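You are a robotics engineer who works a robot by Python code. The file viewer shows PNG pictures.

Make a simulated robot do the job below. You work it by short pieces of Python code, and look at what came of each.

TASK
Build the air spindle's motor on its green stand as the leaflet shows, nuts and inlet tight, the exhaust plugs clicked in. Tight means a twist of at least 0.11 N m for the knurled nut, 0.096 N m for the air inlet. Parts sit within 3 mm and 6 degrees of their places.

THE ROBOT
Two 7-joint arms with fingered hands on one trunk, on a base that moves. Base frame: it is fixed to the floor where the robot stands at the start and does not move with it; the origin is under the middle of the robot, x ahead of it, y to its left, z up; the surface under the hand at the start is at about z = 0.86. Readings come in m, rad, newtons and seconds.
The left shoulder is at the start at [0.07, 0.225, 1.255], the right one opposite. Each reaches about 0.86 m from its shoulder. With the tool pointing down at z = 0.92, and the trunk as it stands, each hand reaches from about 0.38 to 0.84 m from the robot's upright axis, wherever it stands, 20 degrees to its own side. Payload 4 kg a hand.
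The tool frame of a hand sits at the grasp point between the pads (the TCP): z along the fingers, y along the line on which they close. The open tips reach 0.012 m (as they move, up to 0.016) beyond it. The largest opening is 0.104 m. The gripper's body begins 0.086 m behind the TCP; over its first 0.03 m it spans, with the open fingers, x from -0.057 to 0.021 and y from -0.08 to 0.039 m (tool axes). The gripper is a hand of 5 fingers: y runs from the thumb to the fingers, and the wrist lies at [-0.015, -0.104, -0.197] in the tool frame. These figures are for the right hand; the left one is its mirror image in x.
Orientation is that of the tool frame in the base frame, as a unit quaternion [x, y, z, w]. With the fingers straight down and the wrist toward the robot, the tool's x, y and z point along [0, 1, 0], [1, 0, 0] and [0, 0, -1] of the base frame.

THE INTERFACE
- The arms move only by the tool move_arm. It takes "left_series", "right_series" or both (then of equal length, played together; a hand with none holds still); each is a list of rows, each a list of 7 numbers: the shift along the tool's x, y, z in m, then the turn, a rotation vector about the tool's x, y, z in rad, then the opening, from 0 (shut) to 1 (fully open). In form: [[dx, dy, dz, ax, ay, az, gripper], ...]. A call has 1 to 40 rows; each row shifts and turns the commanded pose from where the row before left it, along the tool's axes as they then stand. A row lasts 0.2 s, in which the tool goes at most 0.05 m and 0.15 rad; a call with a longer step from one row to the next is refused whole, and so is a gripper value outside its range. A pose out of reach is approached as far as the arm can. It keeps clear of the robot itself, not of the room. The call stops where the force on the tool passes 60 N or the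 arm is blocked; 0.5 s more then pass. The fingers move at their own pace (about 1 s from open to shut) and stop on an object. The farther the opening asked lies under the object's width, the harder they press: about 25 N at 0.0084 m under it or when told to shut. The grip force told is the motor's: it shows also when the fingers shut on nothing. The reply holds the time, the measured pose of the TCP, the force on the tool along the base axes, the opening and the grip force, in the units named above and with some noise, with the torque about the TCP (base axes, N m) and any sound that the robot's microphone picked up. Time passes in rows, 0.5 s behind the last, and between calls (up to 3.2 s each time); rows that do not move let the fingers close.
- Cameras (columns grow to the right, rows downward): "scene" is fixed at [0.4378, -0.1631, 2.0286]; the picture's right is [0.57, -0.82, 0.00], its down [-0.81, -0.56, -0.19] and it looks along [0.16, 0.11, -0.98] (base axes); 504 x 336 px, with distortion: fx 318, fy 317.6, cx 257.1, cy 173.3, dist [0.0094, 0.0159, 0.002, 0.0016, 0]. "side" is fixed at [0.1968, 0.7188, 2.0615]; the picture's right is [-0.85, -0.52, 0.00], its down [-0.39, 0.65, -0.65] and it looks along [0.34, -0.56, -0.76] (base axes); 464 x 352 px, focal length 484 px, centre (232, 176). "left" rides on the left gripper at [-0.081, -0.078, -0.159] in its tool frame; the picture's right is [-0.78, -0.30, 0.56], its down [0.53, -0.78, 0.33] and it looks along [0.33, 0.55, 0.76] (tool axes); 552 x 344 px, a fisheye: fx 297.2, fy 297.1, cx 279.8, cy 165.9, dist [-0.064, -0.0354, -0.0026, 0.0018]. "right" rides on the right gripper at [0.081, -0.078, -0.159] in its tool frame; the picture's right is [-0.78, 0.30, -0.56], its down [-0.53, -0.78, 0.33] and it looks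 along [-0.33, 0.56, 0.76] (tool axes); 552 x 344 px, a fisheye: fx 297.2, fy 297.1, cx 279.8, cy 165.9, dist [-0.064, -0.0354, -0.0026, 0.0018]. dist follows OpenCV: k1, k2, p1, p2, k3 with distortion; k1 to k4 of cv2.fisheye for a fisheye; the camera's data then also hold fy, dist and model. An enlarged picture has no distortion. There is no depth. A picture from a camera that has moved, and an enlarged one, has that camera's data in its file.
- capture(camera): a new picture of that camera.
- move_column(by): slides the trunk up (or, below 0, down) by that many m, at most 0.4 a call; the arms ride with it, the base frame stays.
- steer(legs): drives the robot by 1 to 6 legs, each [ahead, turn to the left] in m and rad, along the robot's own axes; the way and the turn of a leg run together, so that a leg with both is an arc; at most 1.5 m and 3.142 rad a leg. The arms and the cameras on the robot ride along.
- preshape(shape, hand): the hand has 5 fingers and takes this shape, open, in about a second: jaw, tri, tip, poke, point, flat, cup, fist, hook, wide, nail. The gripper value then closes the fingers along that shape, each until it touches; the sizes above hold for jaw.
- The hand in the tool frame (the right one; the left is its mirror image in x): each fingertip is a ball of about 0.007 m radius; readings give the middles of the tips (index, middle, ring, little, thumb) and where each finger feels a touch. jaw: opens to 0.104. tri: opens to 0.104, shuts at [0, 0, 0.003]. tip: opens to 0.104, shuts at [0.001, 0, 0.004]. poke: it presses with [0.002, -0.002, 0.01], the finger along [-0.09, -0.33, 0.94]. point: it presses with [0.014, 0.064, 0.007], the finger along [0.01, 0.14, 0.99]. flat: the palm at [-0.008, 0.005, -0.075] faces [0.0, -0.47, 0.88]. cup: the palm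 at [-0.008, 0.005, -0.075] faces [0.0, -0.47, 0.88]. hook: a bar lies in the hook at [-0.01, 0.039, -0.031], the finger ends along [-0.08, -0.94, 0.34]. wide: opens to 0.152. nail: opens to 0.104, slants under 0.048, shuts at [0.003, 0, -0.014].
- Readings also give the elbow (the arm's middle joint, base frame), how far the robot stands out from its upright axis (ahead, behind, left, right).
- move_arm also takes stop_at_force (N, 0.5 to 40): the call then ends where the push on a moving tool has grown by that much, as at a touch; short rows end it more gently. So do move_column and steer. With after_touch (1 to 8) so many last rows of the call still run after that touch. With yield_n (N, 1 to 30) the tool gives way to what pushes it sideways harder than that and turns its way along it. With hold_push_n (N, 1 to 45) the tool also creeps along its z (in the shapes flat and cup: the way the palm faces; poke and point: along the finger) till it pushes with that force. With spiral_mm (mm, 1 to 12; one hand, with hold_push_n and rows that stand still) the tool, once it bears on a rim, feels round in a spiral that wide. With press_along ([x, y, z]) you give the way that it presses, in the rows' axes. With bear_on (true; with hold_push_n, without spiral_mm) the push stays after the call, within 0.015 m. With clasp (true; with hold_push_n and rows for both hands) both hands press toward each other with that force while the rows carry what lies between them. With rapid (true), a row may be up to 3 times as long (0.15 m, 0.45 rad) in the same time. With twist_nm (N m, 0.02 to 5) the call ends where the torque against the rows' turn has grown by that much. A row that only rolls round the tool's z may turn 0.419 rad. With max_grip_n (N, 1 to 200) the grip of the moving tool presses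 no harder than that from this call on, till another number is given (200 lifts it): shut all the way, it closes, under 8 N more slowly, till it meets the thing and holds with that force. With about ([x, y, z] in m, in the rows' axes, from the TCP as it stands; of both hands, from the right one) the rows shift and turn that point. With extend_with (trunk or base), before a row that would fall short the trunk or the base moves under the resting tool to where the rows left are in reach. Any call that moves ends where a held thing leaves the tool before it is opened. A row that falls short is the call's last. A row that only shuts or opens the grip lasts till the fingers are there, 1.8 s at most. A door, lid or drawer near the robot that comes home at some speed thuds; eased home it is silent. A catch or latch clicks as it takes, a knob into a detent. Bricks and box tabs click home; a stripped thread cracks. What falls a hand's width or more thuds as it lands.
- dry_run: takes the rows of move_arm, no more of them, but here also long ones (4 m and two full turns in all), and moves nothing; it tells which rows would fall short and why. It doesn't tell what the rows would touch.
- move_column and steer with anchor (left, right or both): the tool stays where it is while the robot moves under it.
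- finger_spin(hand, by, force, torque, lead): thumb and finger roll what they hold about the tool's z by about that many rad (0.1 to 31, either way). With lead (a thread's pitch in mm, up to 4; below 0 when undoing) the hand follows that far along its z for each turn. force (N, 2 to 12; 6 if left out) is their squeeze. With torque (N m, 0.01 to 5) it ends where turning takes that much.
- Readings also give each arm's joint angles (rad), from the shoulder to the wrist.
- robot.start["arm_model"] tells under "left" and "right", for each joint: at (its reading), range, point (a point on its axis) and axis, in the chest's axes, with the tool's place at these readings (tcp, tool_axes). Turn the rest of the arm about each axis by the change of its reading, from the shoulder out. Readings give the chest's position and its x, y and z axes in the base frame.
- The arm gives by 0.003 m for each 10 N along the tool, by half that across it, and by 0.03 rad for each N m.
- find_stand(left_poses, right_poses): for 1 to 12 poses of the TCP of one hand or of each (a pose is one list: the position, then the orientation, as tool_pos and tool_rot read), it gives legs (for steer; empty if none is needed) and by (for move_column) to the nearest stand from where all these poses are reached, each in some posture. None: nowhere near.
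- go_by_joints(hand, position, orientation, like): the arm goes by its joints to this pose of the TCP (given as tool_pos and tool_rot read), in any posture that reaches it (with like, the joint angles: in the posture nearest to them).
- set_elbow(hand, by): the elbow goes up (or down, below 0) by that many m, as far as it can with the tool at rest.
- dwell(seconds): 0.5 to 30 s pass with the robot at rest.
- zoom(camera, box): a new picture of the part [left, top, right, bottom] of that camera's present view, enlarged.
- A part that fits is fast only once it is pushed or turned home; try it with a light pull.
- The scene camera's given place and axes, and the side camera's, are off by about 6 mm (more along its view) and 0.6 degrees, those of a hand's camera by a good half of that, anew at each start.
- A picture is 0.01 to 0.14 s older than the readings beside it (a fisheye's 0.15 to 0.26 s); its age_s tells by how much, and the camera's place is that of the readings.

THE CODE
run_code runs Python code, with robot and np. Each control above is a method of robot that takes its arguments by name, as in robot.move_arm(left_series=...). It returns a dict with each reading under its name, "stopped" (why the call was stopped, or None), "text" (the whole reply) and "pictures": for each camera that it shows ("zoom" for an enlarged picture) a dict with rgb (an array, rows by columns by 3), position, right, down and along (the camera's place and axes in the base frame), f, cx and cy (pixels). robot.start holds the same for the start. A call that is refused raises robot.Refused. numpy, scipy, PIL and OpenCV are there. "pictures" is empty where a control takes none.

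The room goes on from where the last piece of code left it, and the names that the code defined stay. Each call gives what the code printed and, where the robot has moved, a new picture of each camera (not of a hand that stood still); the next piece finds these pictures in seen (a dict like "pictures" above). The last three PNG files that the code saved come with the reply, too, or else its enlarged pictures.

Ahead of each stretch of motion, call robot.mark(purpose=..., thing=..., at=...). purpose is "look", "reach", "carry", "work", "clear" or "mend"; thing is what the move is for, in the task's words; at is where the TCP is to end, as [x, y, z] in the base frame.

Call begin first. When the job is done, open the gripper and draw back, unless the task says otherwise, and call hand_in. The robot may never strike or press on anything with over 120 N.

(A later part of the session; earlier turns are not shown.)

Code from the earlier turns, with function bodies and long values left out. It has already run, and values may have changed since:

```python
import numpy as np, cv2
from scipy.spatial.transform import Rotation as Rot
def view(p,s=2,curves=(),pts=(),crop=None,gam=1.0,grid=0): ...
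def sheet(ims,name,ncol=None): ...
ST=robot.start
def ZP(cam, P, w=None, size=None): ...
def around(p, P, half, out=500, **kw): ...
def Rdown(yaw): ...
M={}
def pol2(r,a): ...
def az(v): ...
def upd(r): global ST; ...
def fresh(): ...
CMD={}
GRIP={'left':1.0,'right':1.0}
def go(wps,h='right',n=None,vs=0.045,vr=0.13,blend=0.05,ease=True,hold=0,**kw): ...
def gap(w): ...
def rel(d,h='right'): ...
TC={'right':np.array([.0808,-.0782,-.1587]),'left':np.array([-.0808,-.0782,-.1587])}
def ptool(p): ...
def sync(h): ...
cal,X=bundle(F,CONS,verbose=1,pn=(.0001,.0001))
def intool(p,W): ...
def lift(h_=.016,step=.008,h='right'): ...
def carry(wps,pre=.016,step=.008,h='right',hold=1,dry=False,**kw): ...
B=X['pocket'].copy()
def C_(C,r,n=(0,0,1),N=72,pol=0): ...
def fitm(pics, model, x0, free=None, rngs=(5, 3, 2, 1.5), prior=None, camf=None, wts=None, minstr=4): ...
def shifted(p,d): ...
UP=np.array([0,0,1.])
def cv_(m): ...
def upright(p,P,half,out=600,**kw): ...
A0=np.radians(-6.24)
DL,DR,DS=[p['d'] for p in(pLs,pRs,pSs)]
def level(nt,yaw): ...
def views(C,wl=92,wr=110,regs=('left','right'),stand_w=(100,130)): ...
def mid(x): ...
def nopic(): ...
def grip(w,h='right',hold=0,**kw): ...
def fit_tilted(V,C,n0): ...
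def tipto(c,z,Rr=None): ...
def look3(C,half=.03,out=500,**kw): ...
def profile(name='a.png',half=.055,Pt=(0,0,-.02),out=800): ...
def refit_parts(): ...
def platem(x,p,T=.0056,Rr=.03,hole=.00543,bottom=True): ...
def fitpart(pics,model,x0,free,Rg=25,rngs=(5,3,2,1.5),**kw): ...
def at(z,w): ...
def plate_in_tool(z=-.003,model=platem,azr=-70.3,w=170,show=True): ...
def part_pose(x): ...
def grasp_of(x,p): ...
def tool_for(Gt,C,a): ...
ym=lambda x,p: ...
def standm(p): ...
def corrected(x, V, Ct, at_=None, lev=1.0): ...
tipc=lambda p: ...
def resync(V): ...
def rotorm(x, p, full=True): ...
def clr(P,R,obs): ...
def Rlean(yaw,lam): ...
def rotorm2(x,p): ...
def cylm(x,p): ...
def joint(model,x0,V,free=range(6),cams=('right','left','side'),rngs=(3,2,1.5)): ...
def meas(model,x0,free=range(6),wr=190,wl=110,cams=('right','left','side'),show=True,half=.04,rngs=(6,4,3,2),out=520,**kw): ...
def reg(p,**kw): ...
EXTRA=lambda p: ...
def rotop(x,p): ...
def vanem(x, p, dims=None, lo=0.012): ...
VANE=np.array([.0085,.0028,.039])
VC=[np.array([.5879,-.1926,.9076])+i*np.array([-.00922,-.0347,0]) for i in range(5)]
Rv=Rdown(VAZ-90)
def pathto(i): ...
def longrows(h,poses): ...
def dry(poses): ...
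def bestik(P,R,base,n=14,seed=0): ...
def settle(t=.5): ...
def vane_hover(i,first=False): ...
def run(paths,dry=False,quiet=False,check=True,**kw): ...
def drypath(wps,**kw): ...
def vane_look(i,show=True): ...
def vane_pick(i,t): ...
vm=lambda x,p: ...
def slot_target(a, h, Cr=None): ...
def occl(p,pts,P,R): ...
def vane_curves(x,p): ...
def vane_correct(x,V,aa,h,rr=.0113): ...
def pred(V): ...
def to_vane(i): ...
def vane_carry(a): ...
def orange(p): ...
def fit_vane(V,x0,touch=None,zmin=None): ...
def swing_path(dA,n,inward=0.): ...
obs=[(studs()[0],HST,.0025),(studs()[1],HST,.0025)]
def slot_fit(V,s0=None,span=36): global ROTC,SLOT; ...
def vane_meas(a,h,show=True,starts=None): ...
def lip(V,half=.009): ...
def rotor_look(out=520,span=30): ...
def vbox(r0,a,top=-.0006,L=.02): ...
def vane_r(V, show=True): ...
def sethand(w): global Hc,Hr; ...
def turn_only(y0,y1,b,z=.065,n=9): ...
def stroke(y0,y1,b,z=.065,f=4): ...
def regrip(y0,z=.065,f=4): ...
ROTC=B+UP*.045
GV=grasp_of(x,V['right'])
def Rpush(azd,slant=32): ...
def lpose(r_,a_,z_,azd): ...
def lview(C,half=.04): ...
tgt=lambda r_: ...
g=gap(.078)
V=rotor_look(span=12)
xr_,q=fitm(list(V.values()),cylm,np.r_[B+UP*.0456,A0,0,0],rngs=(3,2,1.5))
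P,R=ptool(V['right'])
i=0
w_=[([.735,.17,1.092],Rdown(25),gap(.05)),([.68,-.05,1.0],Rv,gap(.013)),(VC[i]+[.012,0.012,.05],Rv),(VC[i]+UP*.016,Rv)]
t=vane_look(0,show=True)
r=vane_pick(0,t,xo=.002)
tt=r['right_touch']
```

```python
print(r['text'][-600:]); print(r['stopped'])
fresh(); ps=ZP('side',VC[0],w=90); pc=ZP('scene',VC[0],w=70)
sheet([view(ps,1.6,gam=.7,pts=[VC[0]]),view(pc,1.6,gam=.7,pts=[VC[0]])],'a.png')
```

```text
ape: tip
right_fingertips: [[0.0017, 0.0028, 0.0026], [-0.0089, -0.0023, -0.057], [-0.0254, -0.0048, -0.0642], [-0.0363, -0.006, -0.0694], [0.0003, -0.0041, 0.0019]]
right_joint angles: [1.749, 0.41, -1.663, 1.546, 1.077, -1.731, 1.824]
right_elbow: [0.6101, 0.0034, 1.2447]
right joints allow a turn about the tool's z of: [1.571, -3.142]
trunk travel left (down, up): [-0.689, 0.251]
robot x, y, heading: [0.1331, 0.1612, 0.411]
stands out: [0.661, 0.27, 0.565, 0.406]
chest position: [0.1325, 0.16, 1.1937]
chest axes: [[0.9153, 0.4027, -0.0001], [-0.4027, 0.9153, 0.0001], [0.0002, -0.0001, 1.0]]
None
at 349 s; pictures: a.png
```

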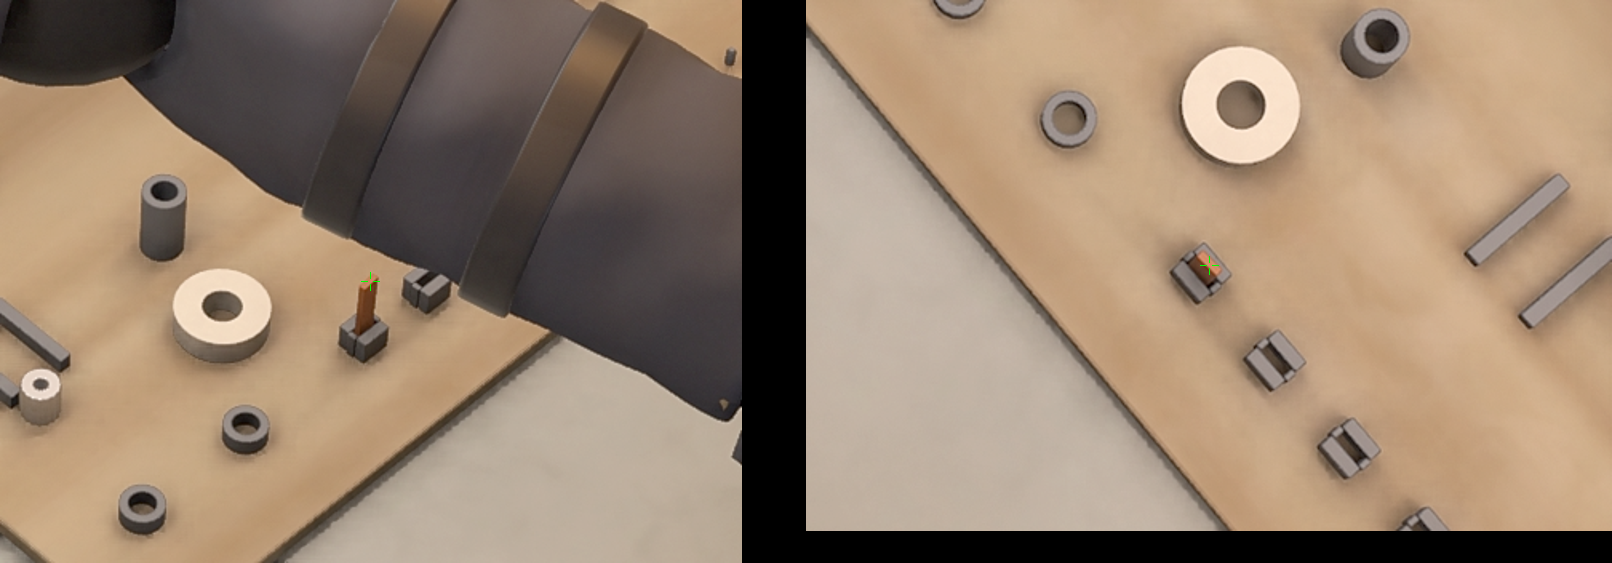

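```python
V=views(B+UP*.055,wr=92,wl=92); P,R=ptool(V['right']); CMD['right']=(P,R); i=0
robot.mark(purpose='mend',thing='vane',at=list(VC[i]))
w_=[(P+UP*.03,R,gap(.013)),([.735,.19,1.085],Rdown(-14)),([.68,-.05,1.0],Rv),(VC[i]+[.012,0.012,.05],Rv),(VC[i]+UP*.016,Rv)]
r=go(w_,blend=.02,hold=2); t=vane_look(0,show=True)
```

```text
right P [ 0.5825 -0.1928  0.9249] yaw -15.0 err [-5.4 -0.2  1.3] [ 0.09  0.07 -0.25] F [0.3, 0.4, -0.6] T [-0.03, -0.02, 0.03] gap 0.0118 ff 0.1 cz 1.1962 right_mean force: [-0.16, -0.05, -0.36] right joints allow a turn about the tool's z of: [1.745, -4.014]
[(0.25, 31, 34)] in tool [ 1.6005  4.9897 17.5532] az 78.74915295783308
at 352 s; pictures: scene, right, side, a.png
```

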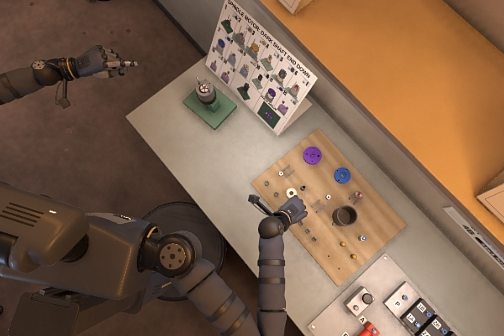

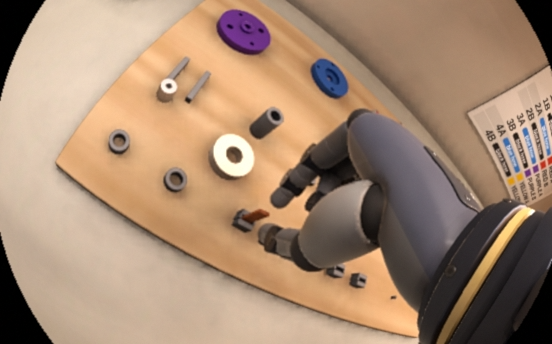

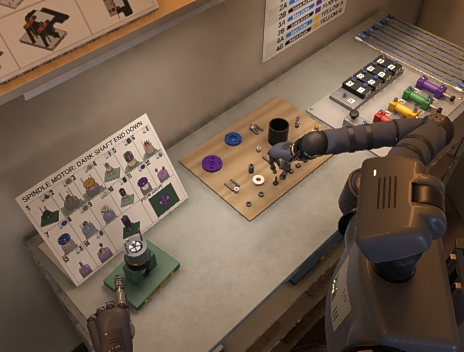

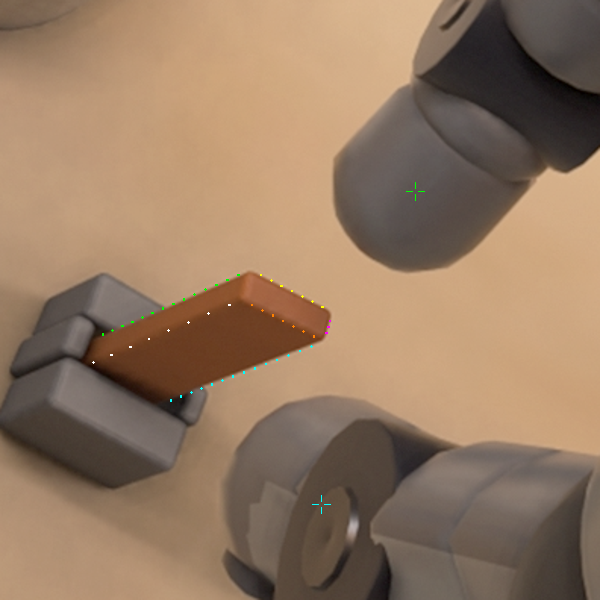

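```python
Rr=CMD['right'][1]; zt=np.mean([t[2],CMD['right'][0][2]-VC[0][2],ST['right_tool_pos'][2]-VC[0][2]]); v=t-TC['right']; t2=TC['right']+v*(zt-TC['right'][2])/v[2]
d=Rr@np.array([t2[0]-.001,t2[1]-.0003,0]); print(zt,d*1e3)
r=go([(rel(d+[0,0,-.004]),None),(rel(d+[0,0,-zt-.002]),None)],vs=.008,blend=.001,hold=2)
fresh(); p=ZP('right',VC[0]-UP*.005,w=92); ps=shifted(ZP('side',VC[0]-UP*.005),DS); P,R=ptool(p); print(intool(p,VC[0])*1e3)
sheet([around(p,VC[0]-UP*.008,.025,560,gam=.7,pts=[VC[0]]),around(ps,VC[0]-UP*.005,.028,560,gam=.7,pts=[VC[0],P])],'a.png')
```

```text
0.016951058663076574 [ 4.4823 -0.2754  0.    ]
right P [ 0.587  -0.1938  0.9058] yaw -15.0 err [-5.4 -0.9  1.2] [ 0.09  0.07 -0.25] F [-0.2, -0.3, 0.6] T [-0.02, 0.01, 0.0] gap 0.0118 ff 0.1 cz 1.1962 right_mean force: [-0.2, -0.52, -0.09] right joints allow a turn about the tool's z of: [1.745, -0.698]
[-0.3275 -0.245  -1.5459]
at 354 s; pictures: scene, right, side, a.png
```

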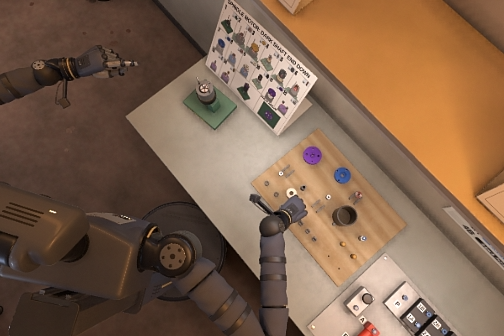

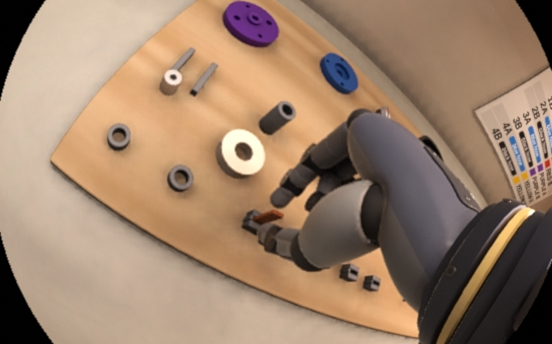

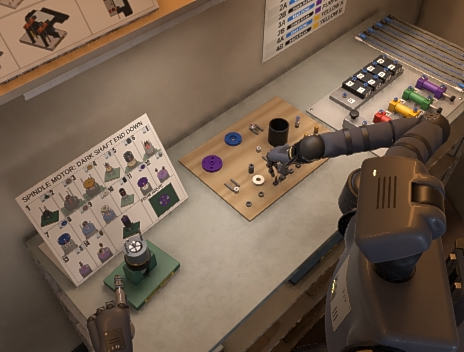

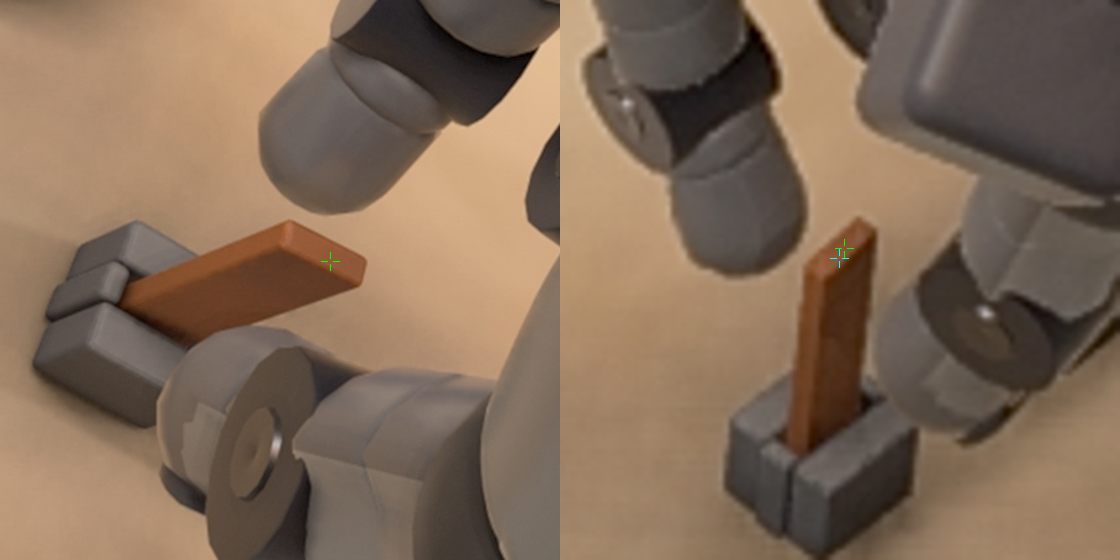

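```python
r=grip(0,max_grip_n=6,hold=1,quiet=True); sync('right')
robot.mark(purpose='carry',thing='vane',at=list(B+UP*.074))
r=run({'right':lift(.02,.005)}); tt=r.get('right_touch'); print(tt)
if tt and tt[0] is not None and tt[4] is not None and abs(tt[0][1]-tt[4][1])>.001:
    GV=(np.array([0.,.0008,-.002]),GV[1]); a=np.radians(77); yaw=(np.degrees(a)+90+50)%180-50
    Pt,Rt=tool_for(GV,ROTC+pol2(.0113,a)+UP*(VANE[2]+.005),np.radians(yaw+90))
    w_=[(rel([.005,.005,.02]),None),([.67,-.08,1.03],Rdown(-15)),([.735,.19,1.112],Rt),(np.r_[Pt[:2],1.108],Rt),(Pt,Rt)]
    r=carry(w_,pre=0,blend=.025,hold=2); x,V,aa=vane_meas(a,.005,starts=(0,-.002,.002,-.004))
```

```text
right P [ 0.587  -0.1942  0.927 ] yaw -15.0 err [-1.4 -1.7  0.9] [0.18 0.   0.21] F [0.9, 0.1, -0.5] T [0.0, 0.0, 0.02] gap 0.0002 ff 6.0 cz 1.1962 right_touch: [[0.0014, 0.0, 0.0042], -, -, -, [0.0017, -0.0033, 0.0035]] right joints allow a turn about the tool's z of: [1.745, -4.014]
[[0.0014, 0.0, 0.0042], None, None, None, [0.0017, -0.0033, 0.0035]]
right P [0.7509 0.2927 1.0542] yaw -18.1 err [-0.5 -1.7  2.7] [0.32 0.11 0.38] F [0.5, 0.9, 0.4] T [-0.02, 0.03, -0.03] gap 0.0002 ff 5.9 cz 1.1938 right_mean force: [-0.13, -0.14, -0.16] right_touch: [[0.0009, 0.0003, 0.0042], -, -, -, [0.0014, -0.0031, 0.0024]] right joints allow a turn about the tool's z of: [1.571, -3.142]
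slots [  4.8  76.8 148.8 220.8 292.8] [(0.56, 33, 52), (0.29, 78, 103), (0.24, 100, 114)] [ 0.7  -0.06 45.  ]
0 [(0.14, 38, 42), (0.14, 26, 27), (0.66, 13, 25)] [ 2.9 -1.6]
-0.002 [(0.14, 38, 42), (0.14, 26, 27), (0.66, 13, 25)] [ 2.9 -1.6]
0.002 [(0.14, 38, 42), (0.14, 26, 27), (0.66, 13, 25)] [ 2.9 -1.6]
-0.004 [(0.15, 38, 43), (0.14, 26, 27), (0.66, 13, 25)] [ 2.9 -1.6]
slot 76.8 [(0.14, 38, 42), (0.14, 26, 27), (0.66, 13, 25)] bottom r,t,h [11.76  4.01  6.24] daz -0.1 tilt [ 2.9 -1.6] top in tool [ 0.8 -0.9 -2.9]
at 360 s; pictures: scene, right, side, a.png
```

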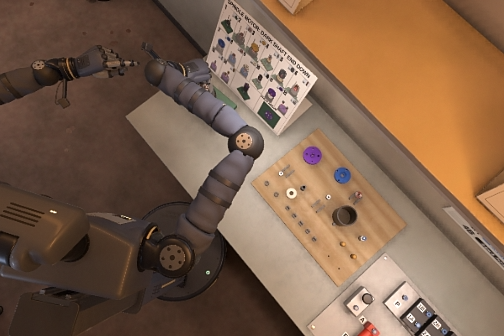

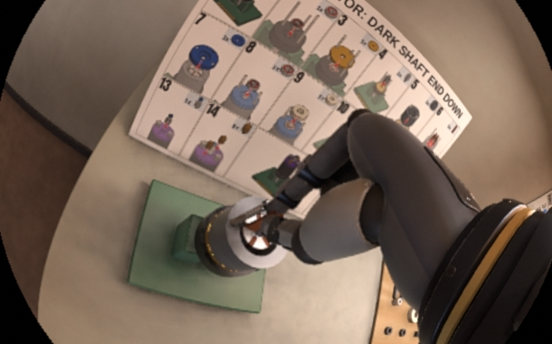

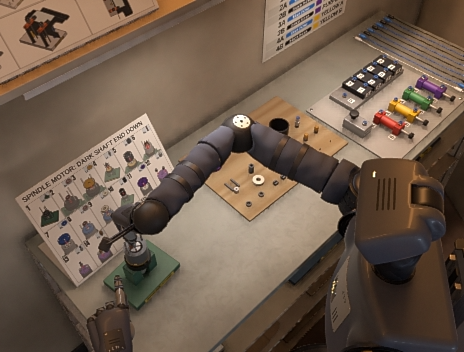

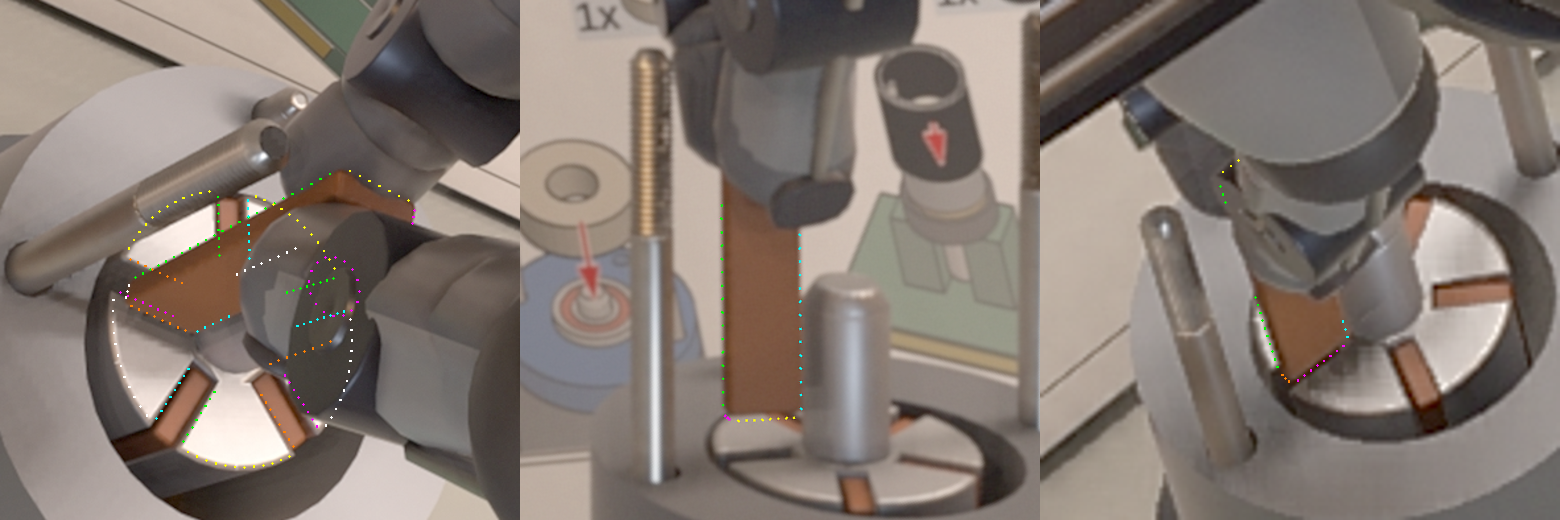

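```python
resync(V); GV=grasp_of(x,V['right'])
Pc,Rc=vane_correct(x,V,aa,.002,rr=.0114); print((Pc-CMD['right'][0])*1e3,np.degrees(Rot.from_matrix(Rc@CMD['right'][1].T).as_rotvec()),clr(Pc-UP*.01,Rc,obs)*1e3)
r=go([(Pc,Rc)],n=4,hold=3); x,V,aa=vane_meas(aa,.002,starts=(0,.0015)); lip(V)
```

```text
[ 1.9979 -0.2783 -4.1081] [-1.5842 -2.9352  0.0827] 3.9082345950143917
right P [0.7527 0.2935 1.0498] yaw -18.4 err [-0.5  0.4  2.1] [-0.09 -0.06 -0.44] F [-0.4, -0.9, 0.3] T [0.02, 0.01, 0.0] gap 0.0002 ff 5.8 cz 1.1938 right_mean force: [0.03, -0.18, 0.25] right_touch: [[0.0011, 0.0002, 0.003], -, -, -, [0.0016, -0.0026, 0.0027]] right joints allow a turn about the tool's z of: [1.571, -3.316]
slots [  4.9  76.9 148.9 220.9 292.9] [(0.42, 35, 49), (0.37, 74, 93), (0.29, 100, 112)] [ 0.57  0.01 45.  ]
0 [(0.22, 17, 18), (0.25, 33, 37), (0.61, 14, 21)] [-1.2  0.6]
0.0015 [(0.24, 18, 19), (0.12, 34, 36), (0.63, 14, 22)] [-0.6  0.5]
slot 76.9 [(0.24, 18, 19), (0.12, 34, 36), (0.63, 14, 22)] bottom r,t,h [12.08 -0.36  2.5 ] daz 0.4 tilt [-0.6  0.5] top in tool [ 0.9 -1.3 -3. ]
at 362 s; pictures: scene, right, side, a.png, b.png
```

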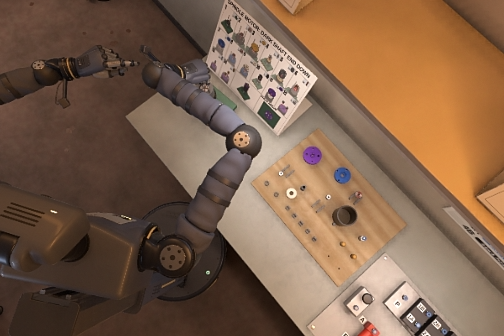

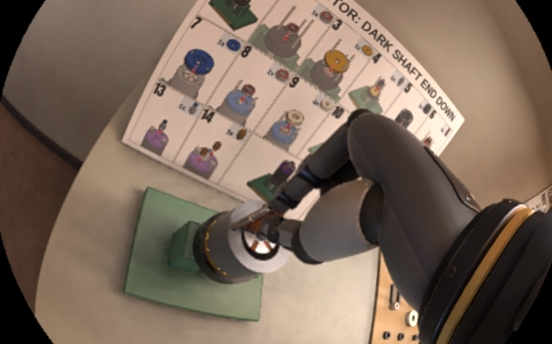

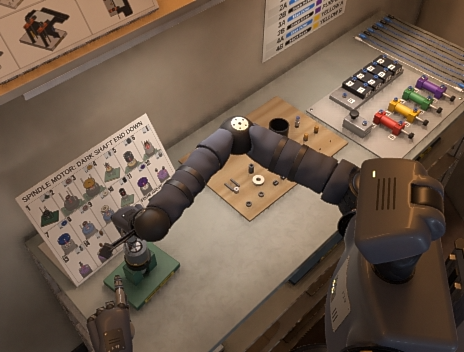

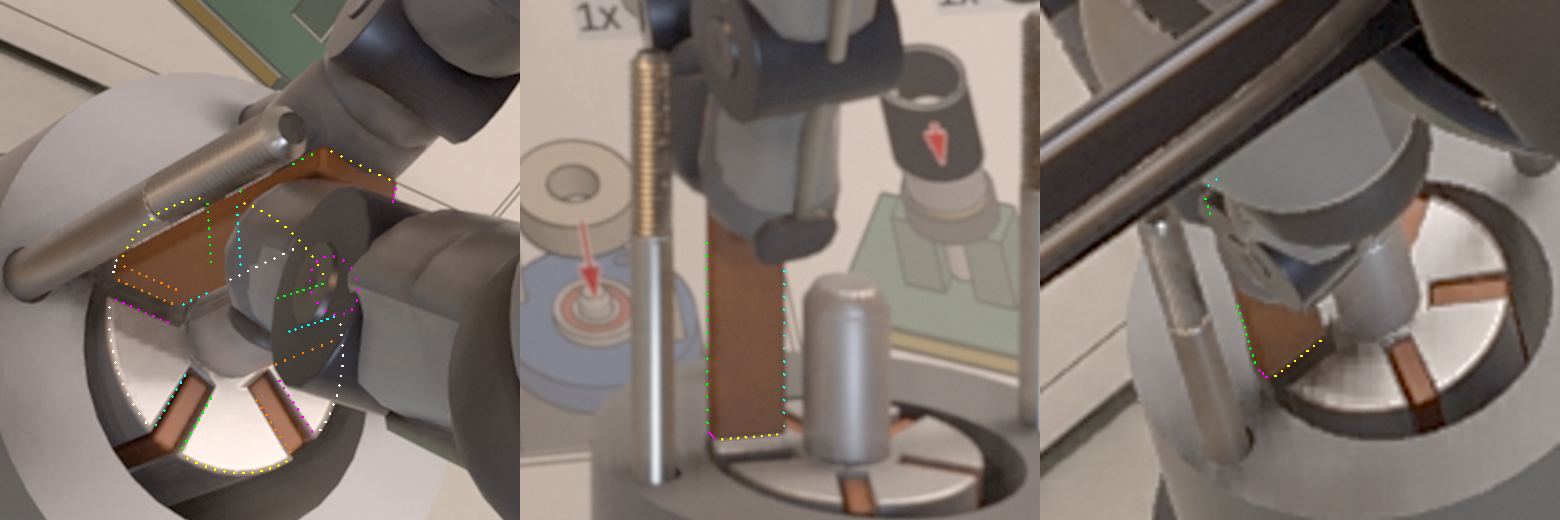

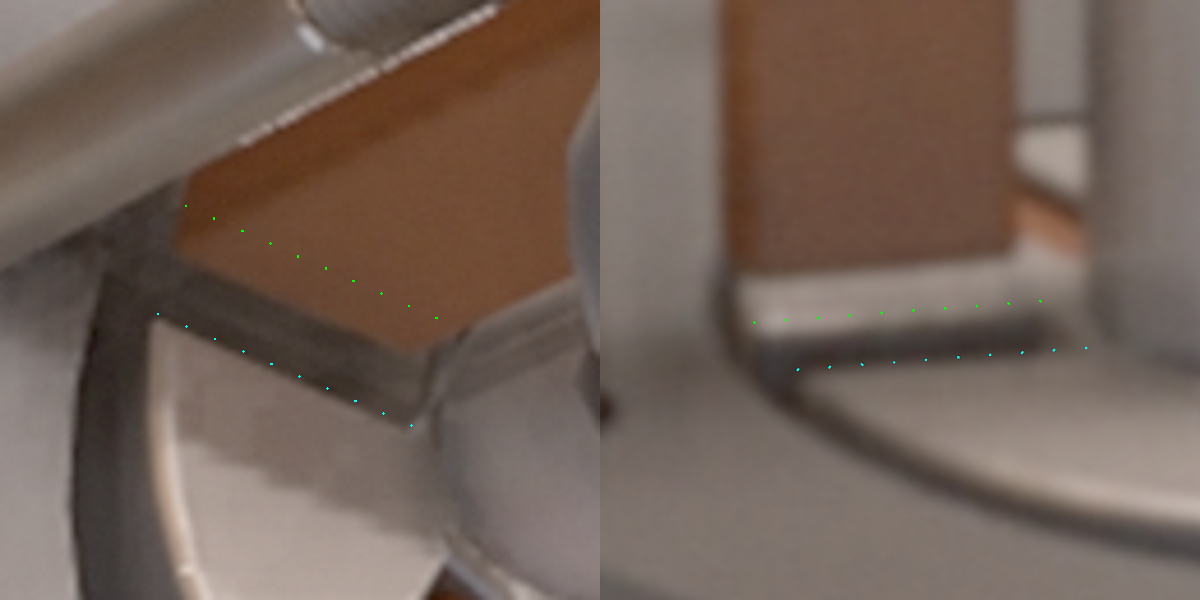

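```python
resync(V); GV=grasp_of(x,V['right']); Pk,Rk=CMD['right']; d_=-pol2(.0006,aa)+pol2(.0003,aa+np.pi/2)
r=go([(Pk+d_-UP*.0008,Rk),(Pk+d_-UP*.0105,Rk)],vs=.0018,blend=.0002,ease=False,stop_at_force=2.5,hold=2)
print(r['stopped'])
V=views(B+UP*.055,wr=92,wl=92); P,R=ptool(V['right']); slot_fit(V,span=6)
d=P+R@GV[0]-ROTC; print(d*1e3,np.hypot(*d[:2])*1e3,np.degrees(az(d)))
C=B+UP*.055+pol2(.008,aa)
sheet([around(V['right'],C,.024,520,gam=.6),upright(V['left'],C,.026,520,gam=.55),around(V['side'],C,.026,520,gam=.55)],'a.png')
```

```text
right P [0.7514 0.2948 1.039 ] yaw -18.4 err [-1.6  1.4  1.3] [ 0.05 -0.01 -0.16] F [0.1, 0.4, 0.2] T [-0.03, 0.02, 0.02] gap 0.0002 ff 6.0 cz 1.1938 right_mean force: [-0.08, 0.2, 0.11] right_touch: [[0.0018, -0.0002, 0.0041], -, -, -, [0.0014, -0.0031, 0.0034]] right joints allow a turn about the tool's z of: [1.571, -3.316]
None
slots [  4.7  76.7 148.7 220.7 292.7] [(0.41, 35, 46), (0.23, 61, 71), (0.26, 68, 76)] [ 0.51  0.01 45.  ]
[ 2.122  11.7965 30.6585] 11.98583358336886 79.80263653202728
at 364 s; pictures: scene, right, side, a.png
```

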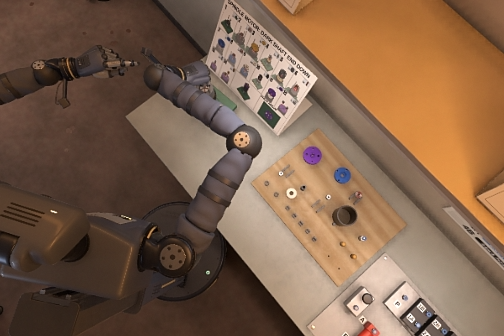

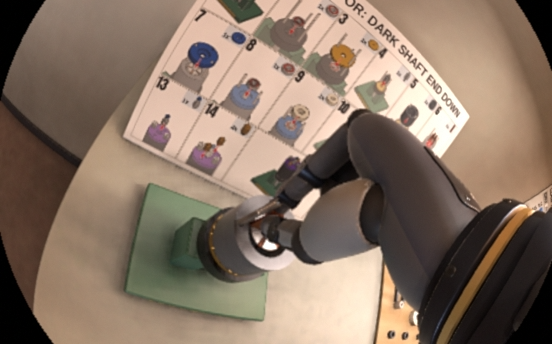

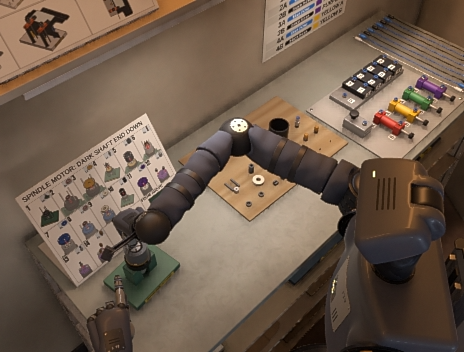

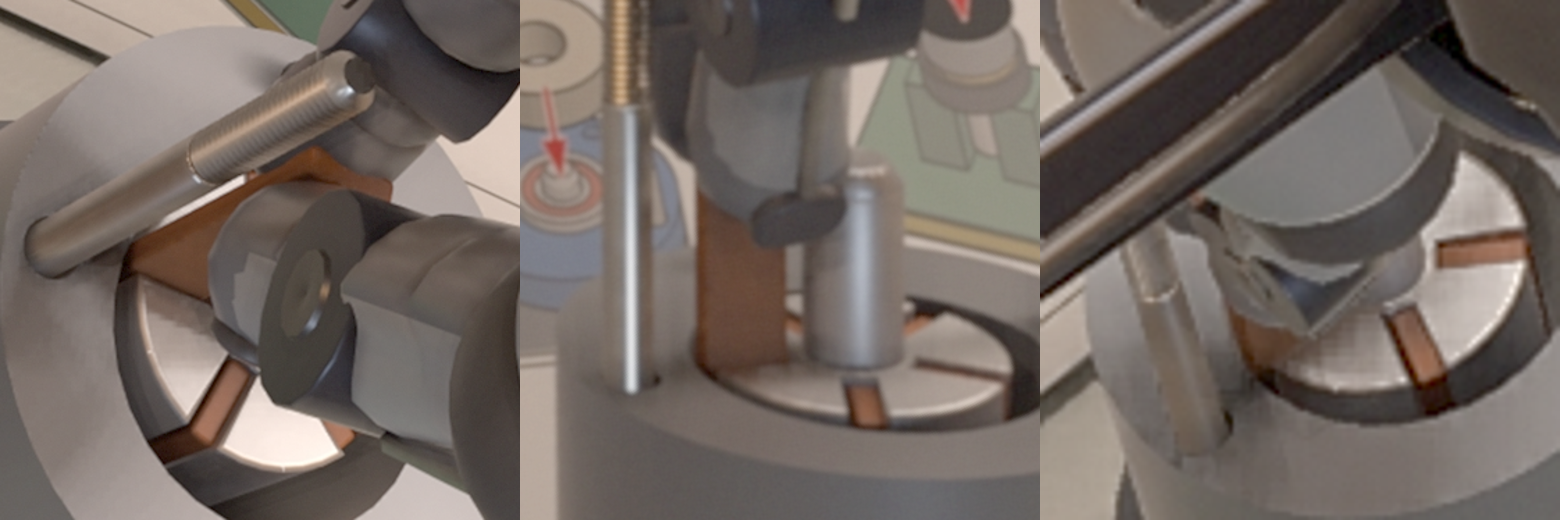

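```python
resync(V); P,R=CMD['right']; g=gap(.009); P1=P-pol2(.0009,aa)-UP*.001
r=run({'right':[(P*.5+P1*.5,R,0.),(P1,R,0.),(P1,R,0.)]},stop_at_force=2.5,quiet=True)
robot.mark(purpose='clear',thing='vane',at=list(B+UP*.12)); P=CMD['right'][0]
r=run({'right':[(P,R,g)]*3+[(P+UP*z,R,g) for z in (.006,.018,.034,.048,.048,.048)]},stop_at_force=4)
V=rotor_look(span=6); vane_r(V)
```

```text
right P [0.7505 0.2937 1.0848] yaw -18.4 err [-2.1  0.9  0.1] [-0.03 -0.06 -0.15] F [-0.9, -0.1, -0.2] T [0.01, 0.0, 0.01] gap 0.0097 ff 0.1 cz 1.1939 right_mean force: [-0.27, 0.13, -0.78] right joints allow a turn about the tool's z of: [1.396, -3.142]
slots [  4.8  76.8 148.8 220.8 292.8] [(0.6, 65, 103), (0.48, 84, 130), (0.33, 142, 154)] [ 0.57  0.04 45.  ]
{5: [('right', np.float64(6.1), np.float64(16.6)), ('side', np.float64(7.8), np.float64(15.8))], 77: [('right', np.float64(5.9), np.float64(16.4)), ('side', np.float64(5.6), np.float64(16.1))], 149: [('right', np.float64(5.7), np.float64(17.0)), ('side', np.float64(4.7), np.float64(18.1))], 221: [('right', np.float64(5.7), np.float64(14.7)), ('side', np.float64(5.8), np.float64(15.4))], 293: [('side', np.float64(9.8), np.float64(16.7))]}
at 368 s; pictures: scene, right, side, a.png
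```

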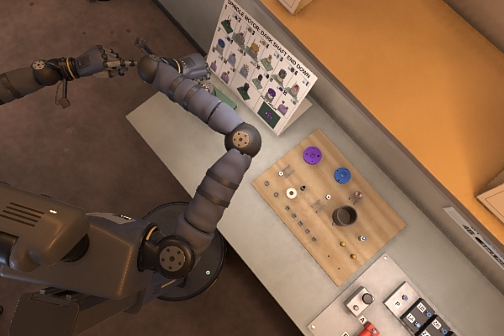

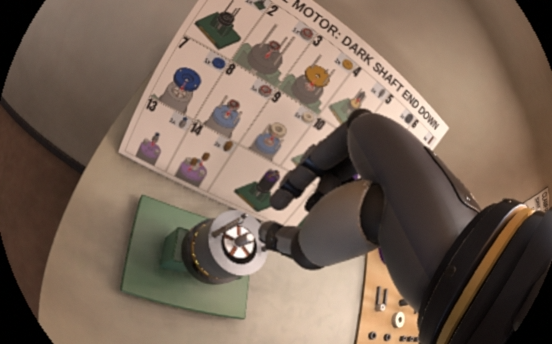

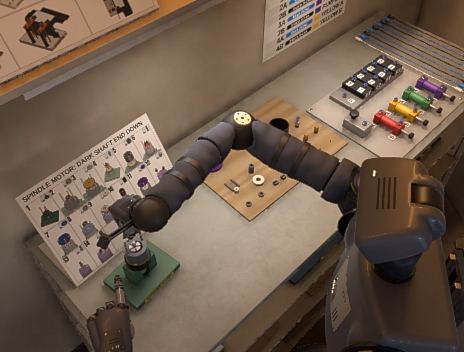

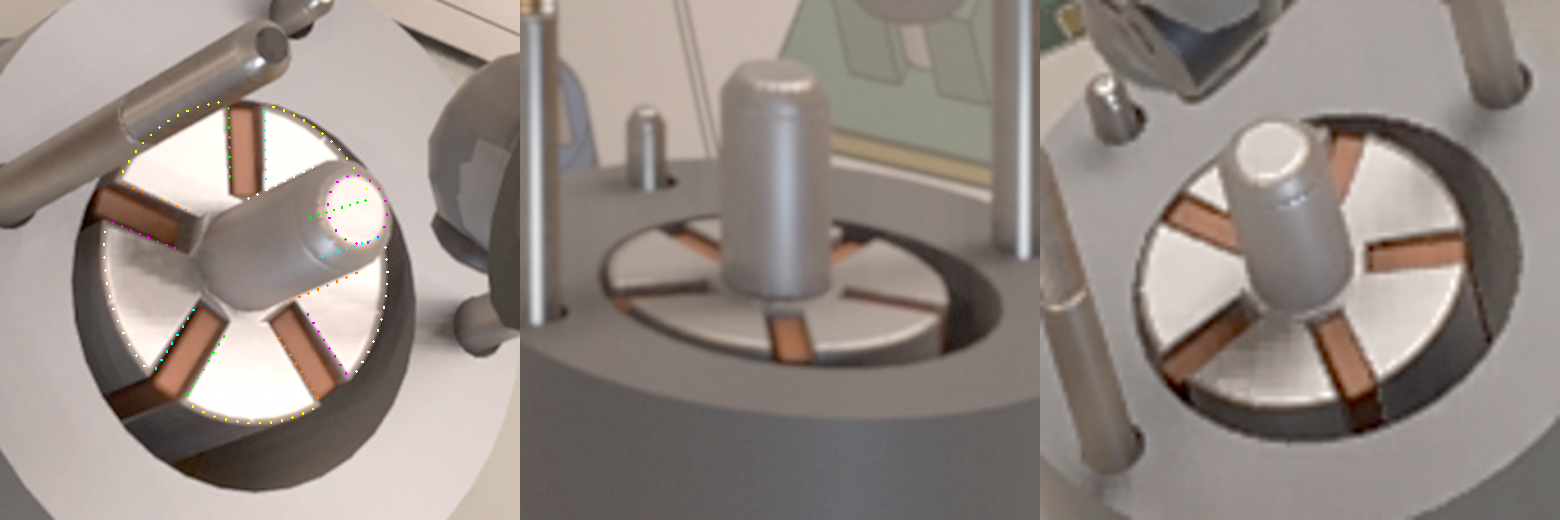

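```python
P,R=ptool(V['right']); CMD['right']=(P,R); print(M['blueP'])
Cb=np.array([0.80635,-0.29017,0.8786])
for yaw in (25,50,65,80,95,110,146):
    w_=[([.74,.15,1.09],Rdown(-10+yaw*.2)),([.76,-.12,1.0],Rdown(yaw*.7)),(Cb+UP*.04,Rdown(yaw)),(Cb+UP*.001,Rdown(yaw))]
    print(yaw,drypath(w_))
nopic()
```

```text
[ 0.8063 -0.2902  0.8786  1.4982  0.03    0.025   0.0028  0.025   0.0024]
25 (17, 'every row is in reach')
50 (17, 'every row is in reach')
65 (17, 'every row is in reach')
80 (18, 'right hand would fall short: row 17 (row 17: the arm is stretched; short by 0.007 m and 0.0 rad; the last pose is in reach with the trunk moved by -0.1 m; with extend_with the robot looks for a place from which the rows are in reach)')
95 (19, 'right hand would fall short: row 17, 18 (row 17: the arm is stretched; short by 0.008 m and 0.017 rad; no clear posture reaches the last pose from here; it does with the base 0.2 m ahead and 0.0 to the left; it does with the tool turned by [-0.332, -0.401, 0.0')
110 (20, 'right hand would fall short: row 18, 19 (row 18: the arm is stretched; short by 0.028 m and 0.07 rad; no clear posture reaches the last pose from here; it does with the base 0.2 m ahead and 0.0 to the left and the trunk moved by -0.15; it does with the tool tu')
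146 (25, 'right hand would fall short: row 22, 23, 24 (row 22: joint 6 at its end (1 is at the shoulder); short by 0.033 m and 0.122 rad; no clear posture reaches the last pose from here; it does with the base 0.2 m ahead and 0.0 to the left and the trunk moved by -0.15')
at 368 s; pictures: scene, side, a.png
```

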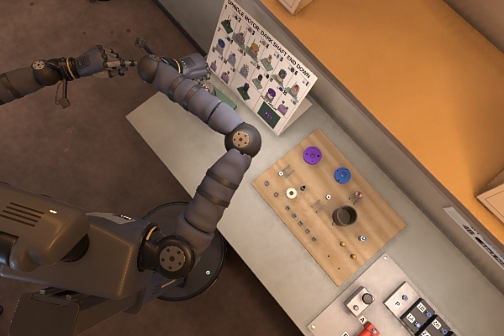

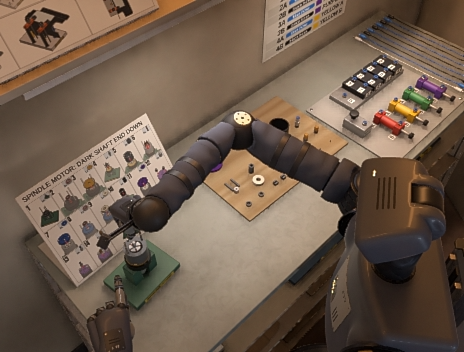

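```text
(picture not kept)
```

```python
YB=72; Rb=Rdown(YB)
robot.mark(purpose='reach',thing='blue plate',at=list(Cb+UP*.002))
upd(robot.preshape(shape='tri',hand='right')); GRIP['right']=1.0
w_=[([.745,.15,1.09],Rdown(2),gap(.09)),([.77,-.12,1.0],Rdown(50),gap(.076)),(Cb+[0,.01,.05],Rb),(Cb+UP*.026,Rb)]
r=go(w_,blend=.04,hold=2)
def bluem(x,p): 
    o=platem(x,p,T=.0098,hole=0); C,Rp=part_pose(x); return o+[C_(C,.0133,Rp[:,2],40)]
fresh(); p=ZP('right',Cb,w=170); ps=shifted(ZP('side',Cb),DS); pc=ZP('scene',Cb)
xb,q=fitpart([p],bluem,np.r_[Cb,np.radians(85.84),0,0],(0,1,2,3),rngs=(8,5,3,2,1.5)); print(q,xb,np.degrees(xb[3]),intool(p,xb[:3])*1e3, r['right_fingertips'])
sheet([view(p,1.05,curves=cv_(bluem(xb,p)),gam=.7),around(ps,Cb,.055,580,gam=.6)],'a.png')
```

```text
right P [ 0.81   -0.2889  0.9063] yaw 72.3 err [3.7 1.3 1.7] [0.13 0.1  0.28] F [-0.6, 0.2, 0.3] T [0.02, 0.02, -0.01] gap 0.0785 ff 0.1 cz 1.1966 right_mean force: [-0.2, 0.06, -0.3] right joints allow a turn about the tool's z of: [3.665, 0.0]
[(0.14, 254, 256)] [ 0.8068 -0.2894  0.8794  1.5026  0.      0.    ] 86.09176874182461 [ 3.5297 -1.5951 27.309 ] [[0.0092, 0.0451, 0.004], [-0.009, 0.0448, 0.0039], [-0.0251, -0.0072, -0.0547], [-0.0375, -0.0078, -0.0622], [-0.0003, -0.047, 0.003]]
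at 373 s; pictures: scene, right, side, a.png
```

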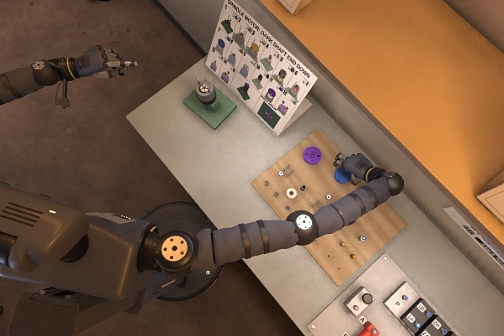

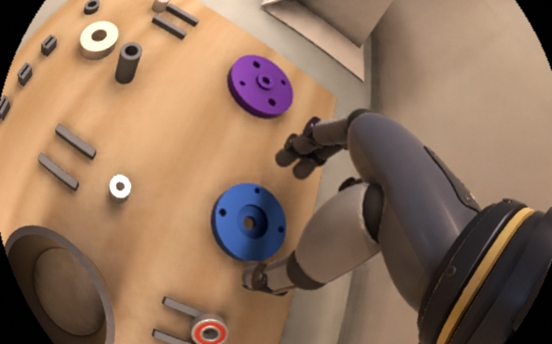

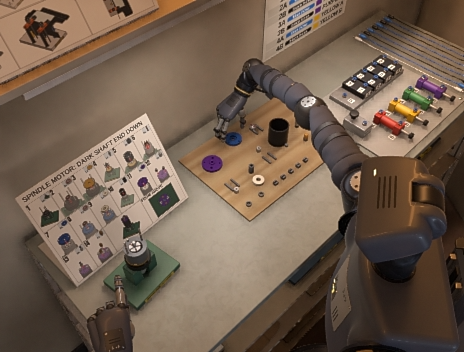

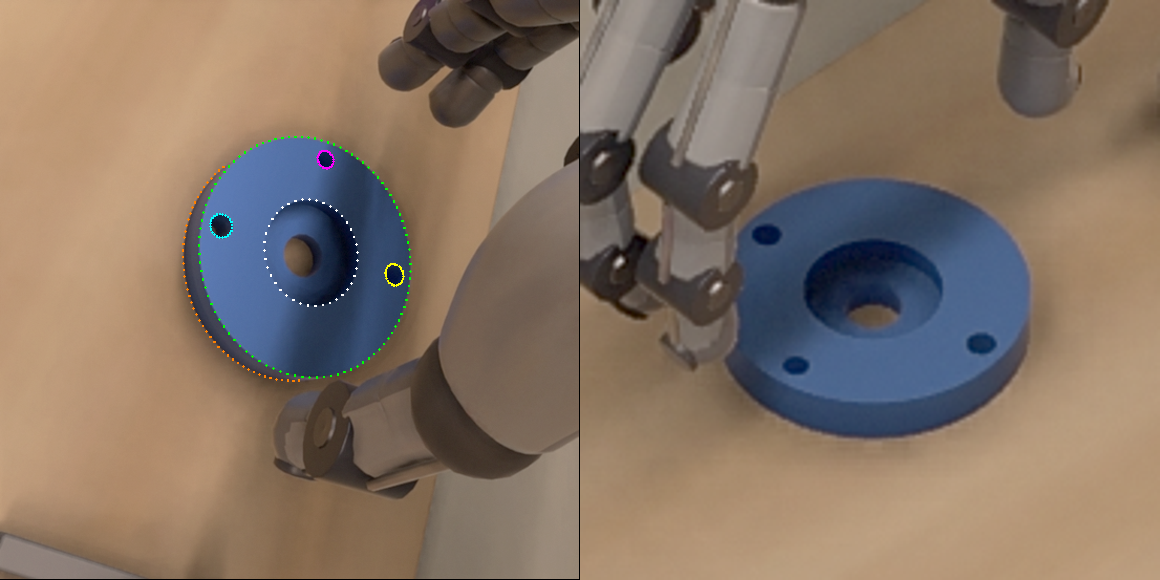

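```python
PB3=ZP('right',np.array([.777,-.376,.882]),w=100); PB3s=shifted(ZP('side',np.array([.777,-.376,.882])),DS); PP3=ZP('right',X['purpo'],w=150)
P,R=ptool(p); CMD['right']=(P,CMD['right'][1]); t=intool(p,xb[:3]); d=R@np.array([t[0],t[1]-.0003,0])
r=go([(rel(d-UP*.012),None,gap(.072)),(rel(d-UP*.0215),None)],vs=.008,blend=.001,quiet=True)
r=go([(rel(-UP*.007),None)],vs=.0015,ease=False,stop_at_force=3,hold=1)
fresh(); p=ZP('right',Cb,w=190); ps=shifted(ZP('side',Cb),DS)
xb2,q=fitpart([p],bluem,xb,(0,1,2,3),rngs=(5,3,2,1.5)); print(q,intool(p,xb2[:3])*1e3, r['right_fingertips'])
sheet([view(p,1.05,curves=cv_(bluem(xb2,p)),gam=.7),around(ps,Cb,.055,580,gam=.6)],'a.png')
```

```text
right P [ 0.8043 -0.2906  0.8806] yaw 72.3 err [0. 0. 0.] [0.13 0.1  0.28] F [-0.4, -0.5, -0.6] T [0.01, -0.01, -0.01] gap 0.0751 ff 0.0 cz 1.1965 right_touch: [-, [-0.0132, 0.0444, 0.0121], -, -, -] right joints allow a turn about the tool's z of: [1.047, 0.0] stopped in row 5 (right hand): the force on the tool changed by as much as was asked; the commanded pose now lies on the row's line, as far along as the tool got
[(0.14, 213, 218)] [-1.0467  0.8084  1.0076] [[0.0092, 0.0433, 0.0038], [-0.0094, 0.0434, 0.0042], [-0.0251, -0.0072, -0.0547], [-0.0375, -0.0078, -0.0622], [-0.0004, -0.0441, 0.0032]]
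at 376 s; pictures: scene, right, side, a.png
```

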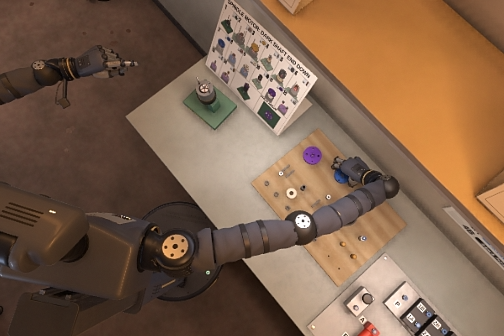

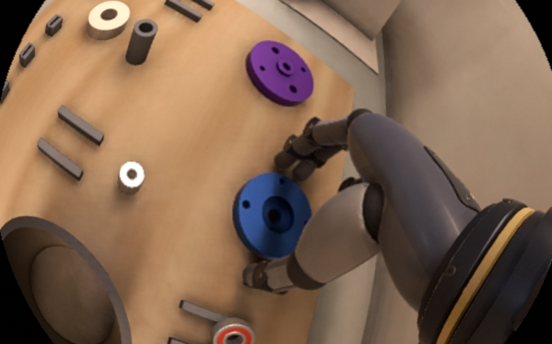

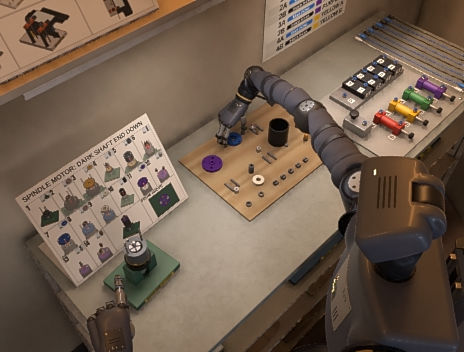

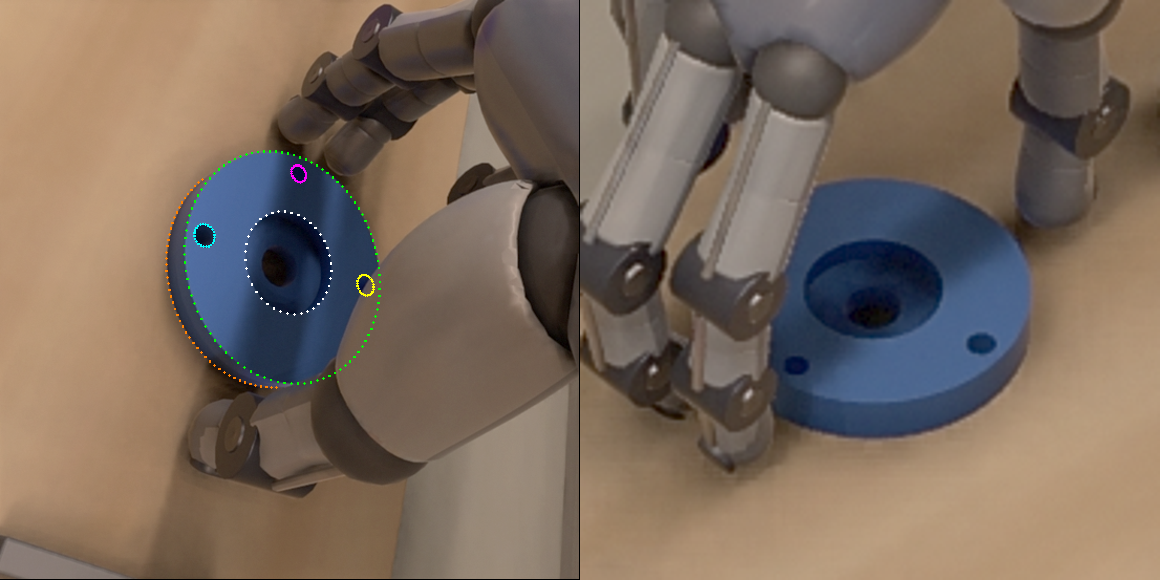

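```python
P,R=CMD['right']; Pd=P-UP*.0005+R@np.array([-.0007,0,0])
r=run({'right':[(Pd,R,gap(.064))]*2+[(Pd,R,0.)]*3},max_grip_n=18)
robot.mark(purpose='carry',thing='blue plate',at=list(B+UP*.058))
r=run({'right':[(Pd+UP*z,R,0.) for z in (.002,.005,.009,.015,.015,.015)]})
xt,pt=plate_in_tool(z=.001,model=bluem,azr=86.1-72.3)
```

```text
right P [ 0.8045 -0.2904  0.8806] yaw 72.3 err [-0.5  0.4  0.5] [0.13 0.1  0.28] F [-0.3, -0.4, 2.2] T [0.01, -0.03, -0.01] gap 0.0506 ff 18.1 cz 1.1966 right_mean force: [0.07, 0.3, 1.66] right_touch: [[0.0077, 0.0287, 0.0042], [-0.0071, 0.03, 0.0047], -, -, [0.0012, -0.0282, 0.0034]] right joints allow a turn about the tool's z of: [1.047, 0.0]
right P [ 0.8045 -0.2912  0.895 ] yaw 72.3 err [-0.5 -0.4 -0.1] [0.15 0.21 0.28] F [-1.1, -0.8, 0.4] T [-0.01, 0.0, 0.0] gap 0.0503 ff 18.3 cz 1.1966 right_mean force: [-0.2, -0.12, -0.81] right_touch: [[0.0077, 0.0289, 0.0042], [-0.0068, 0.0303, 0.0044], -, -, [0.0018, -0.0289, 0.0024]] right joints allow a turn about the tool's z of: [1.047, 0.0]
[(0.14, 190, 191)] in tool [-0.7296  0.3153  0.822 ] n [-0.0213  0.0039 -0.9998] az rel 13.15
at 379 s; pictures: scene, right, side, a.png
```

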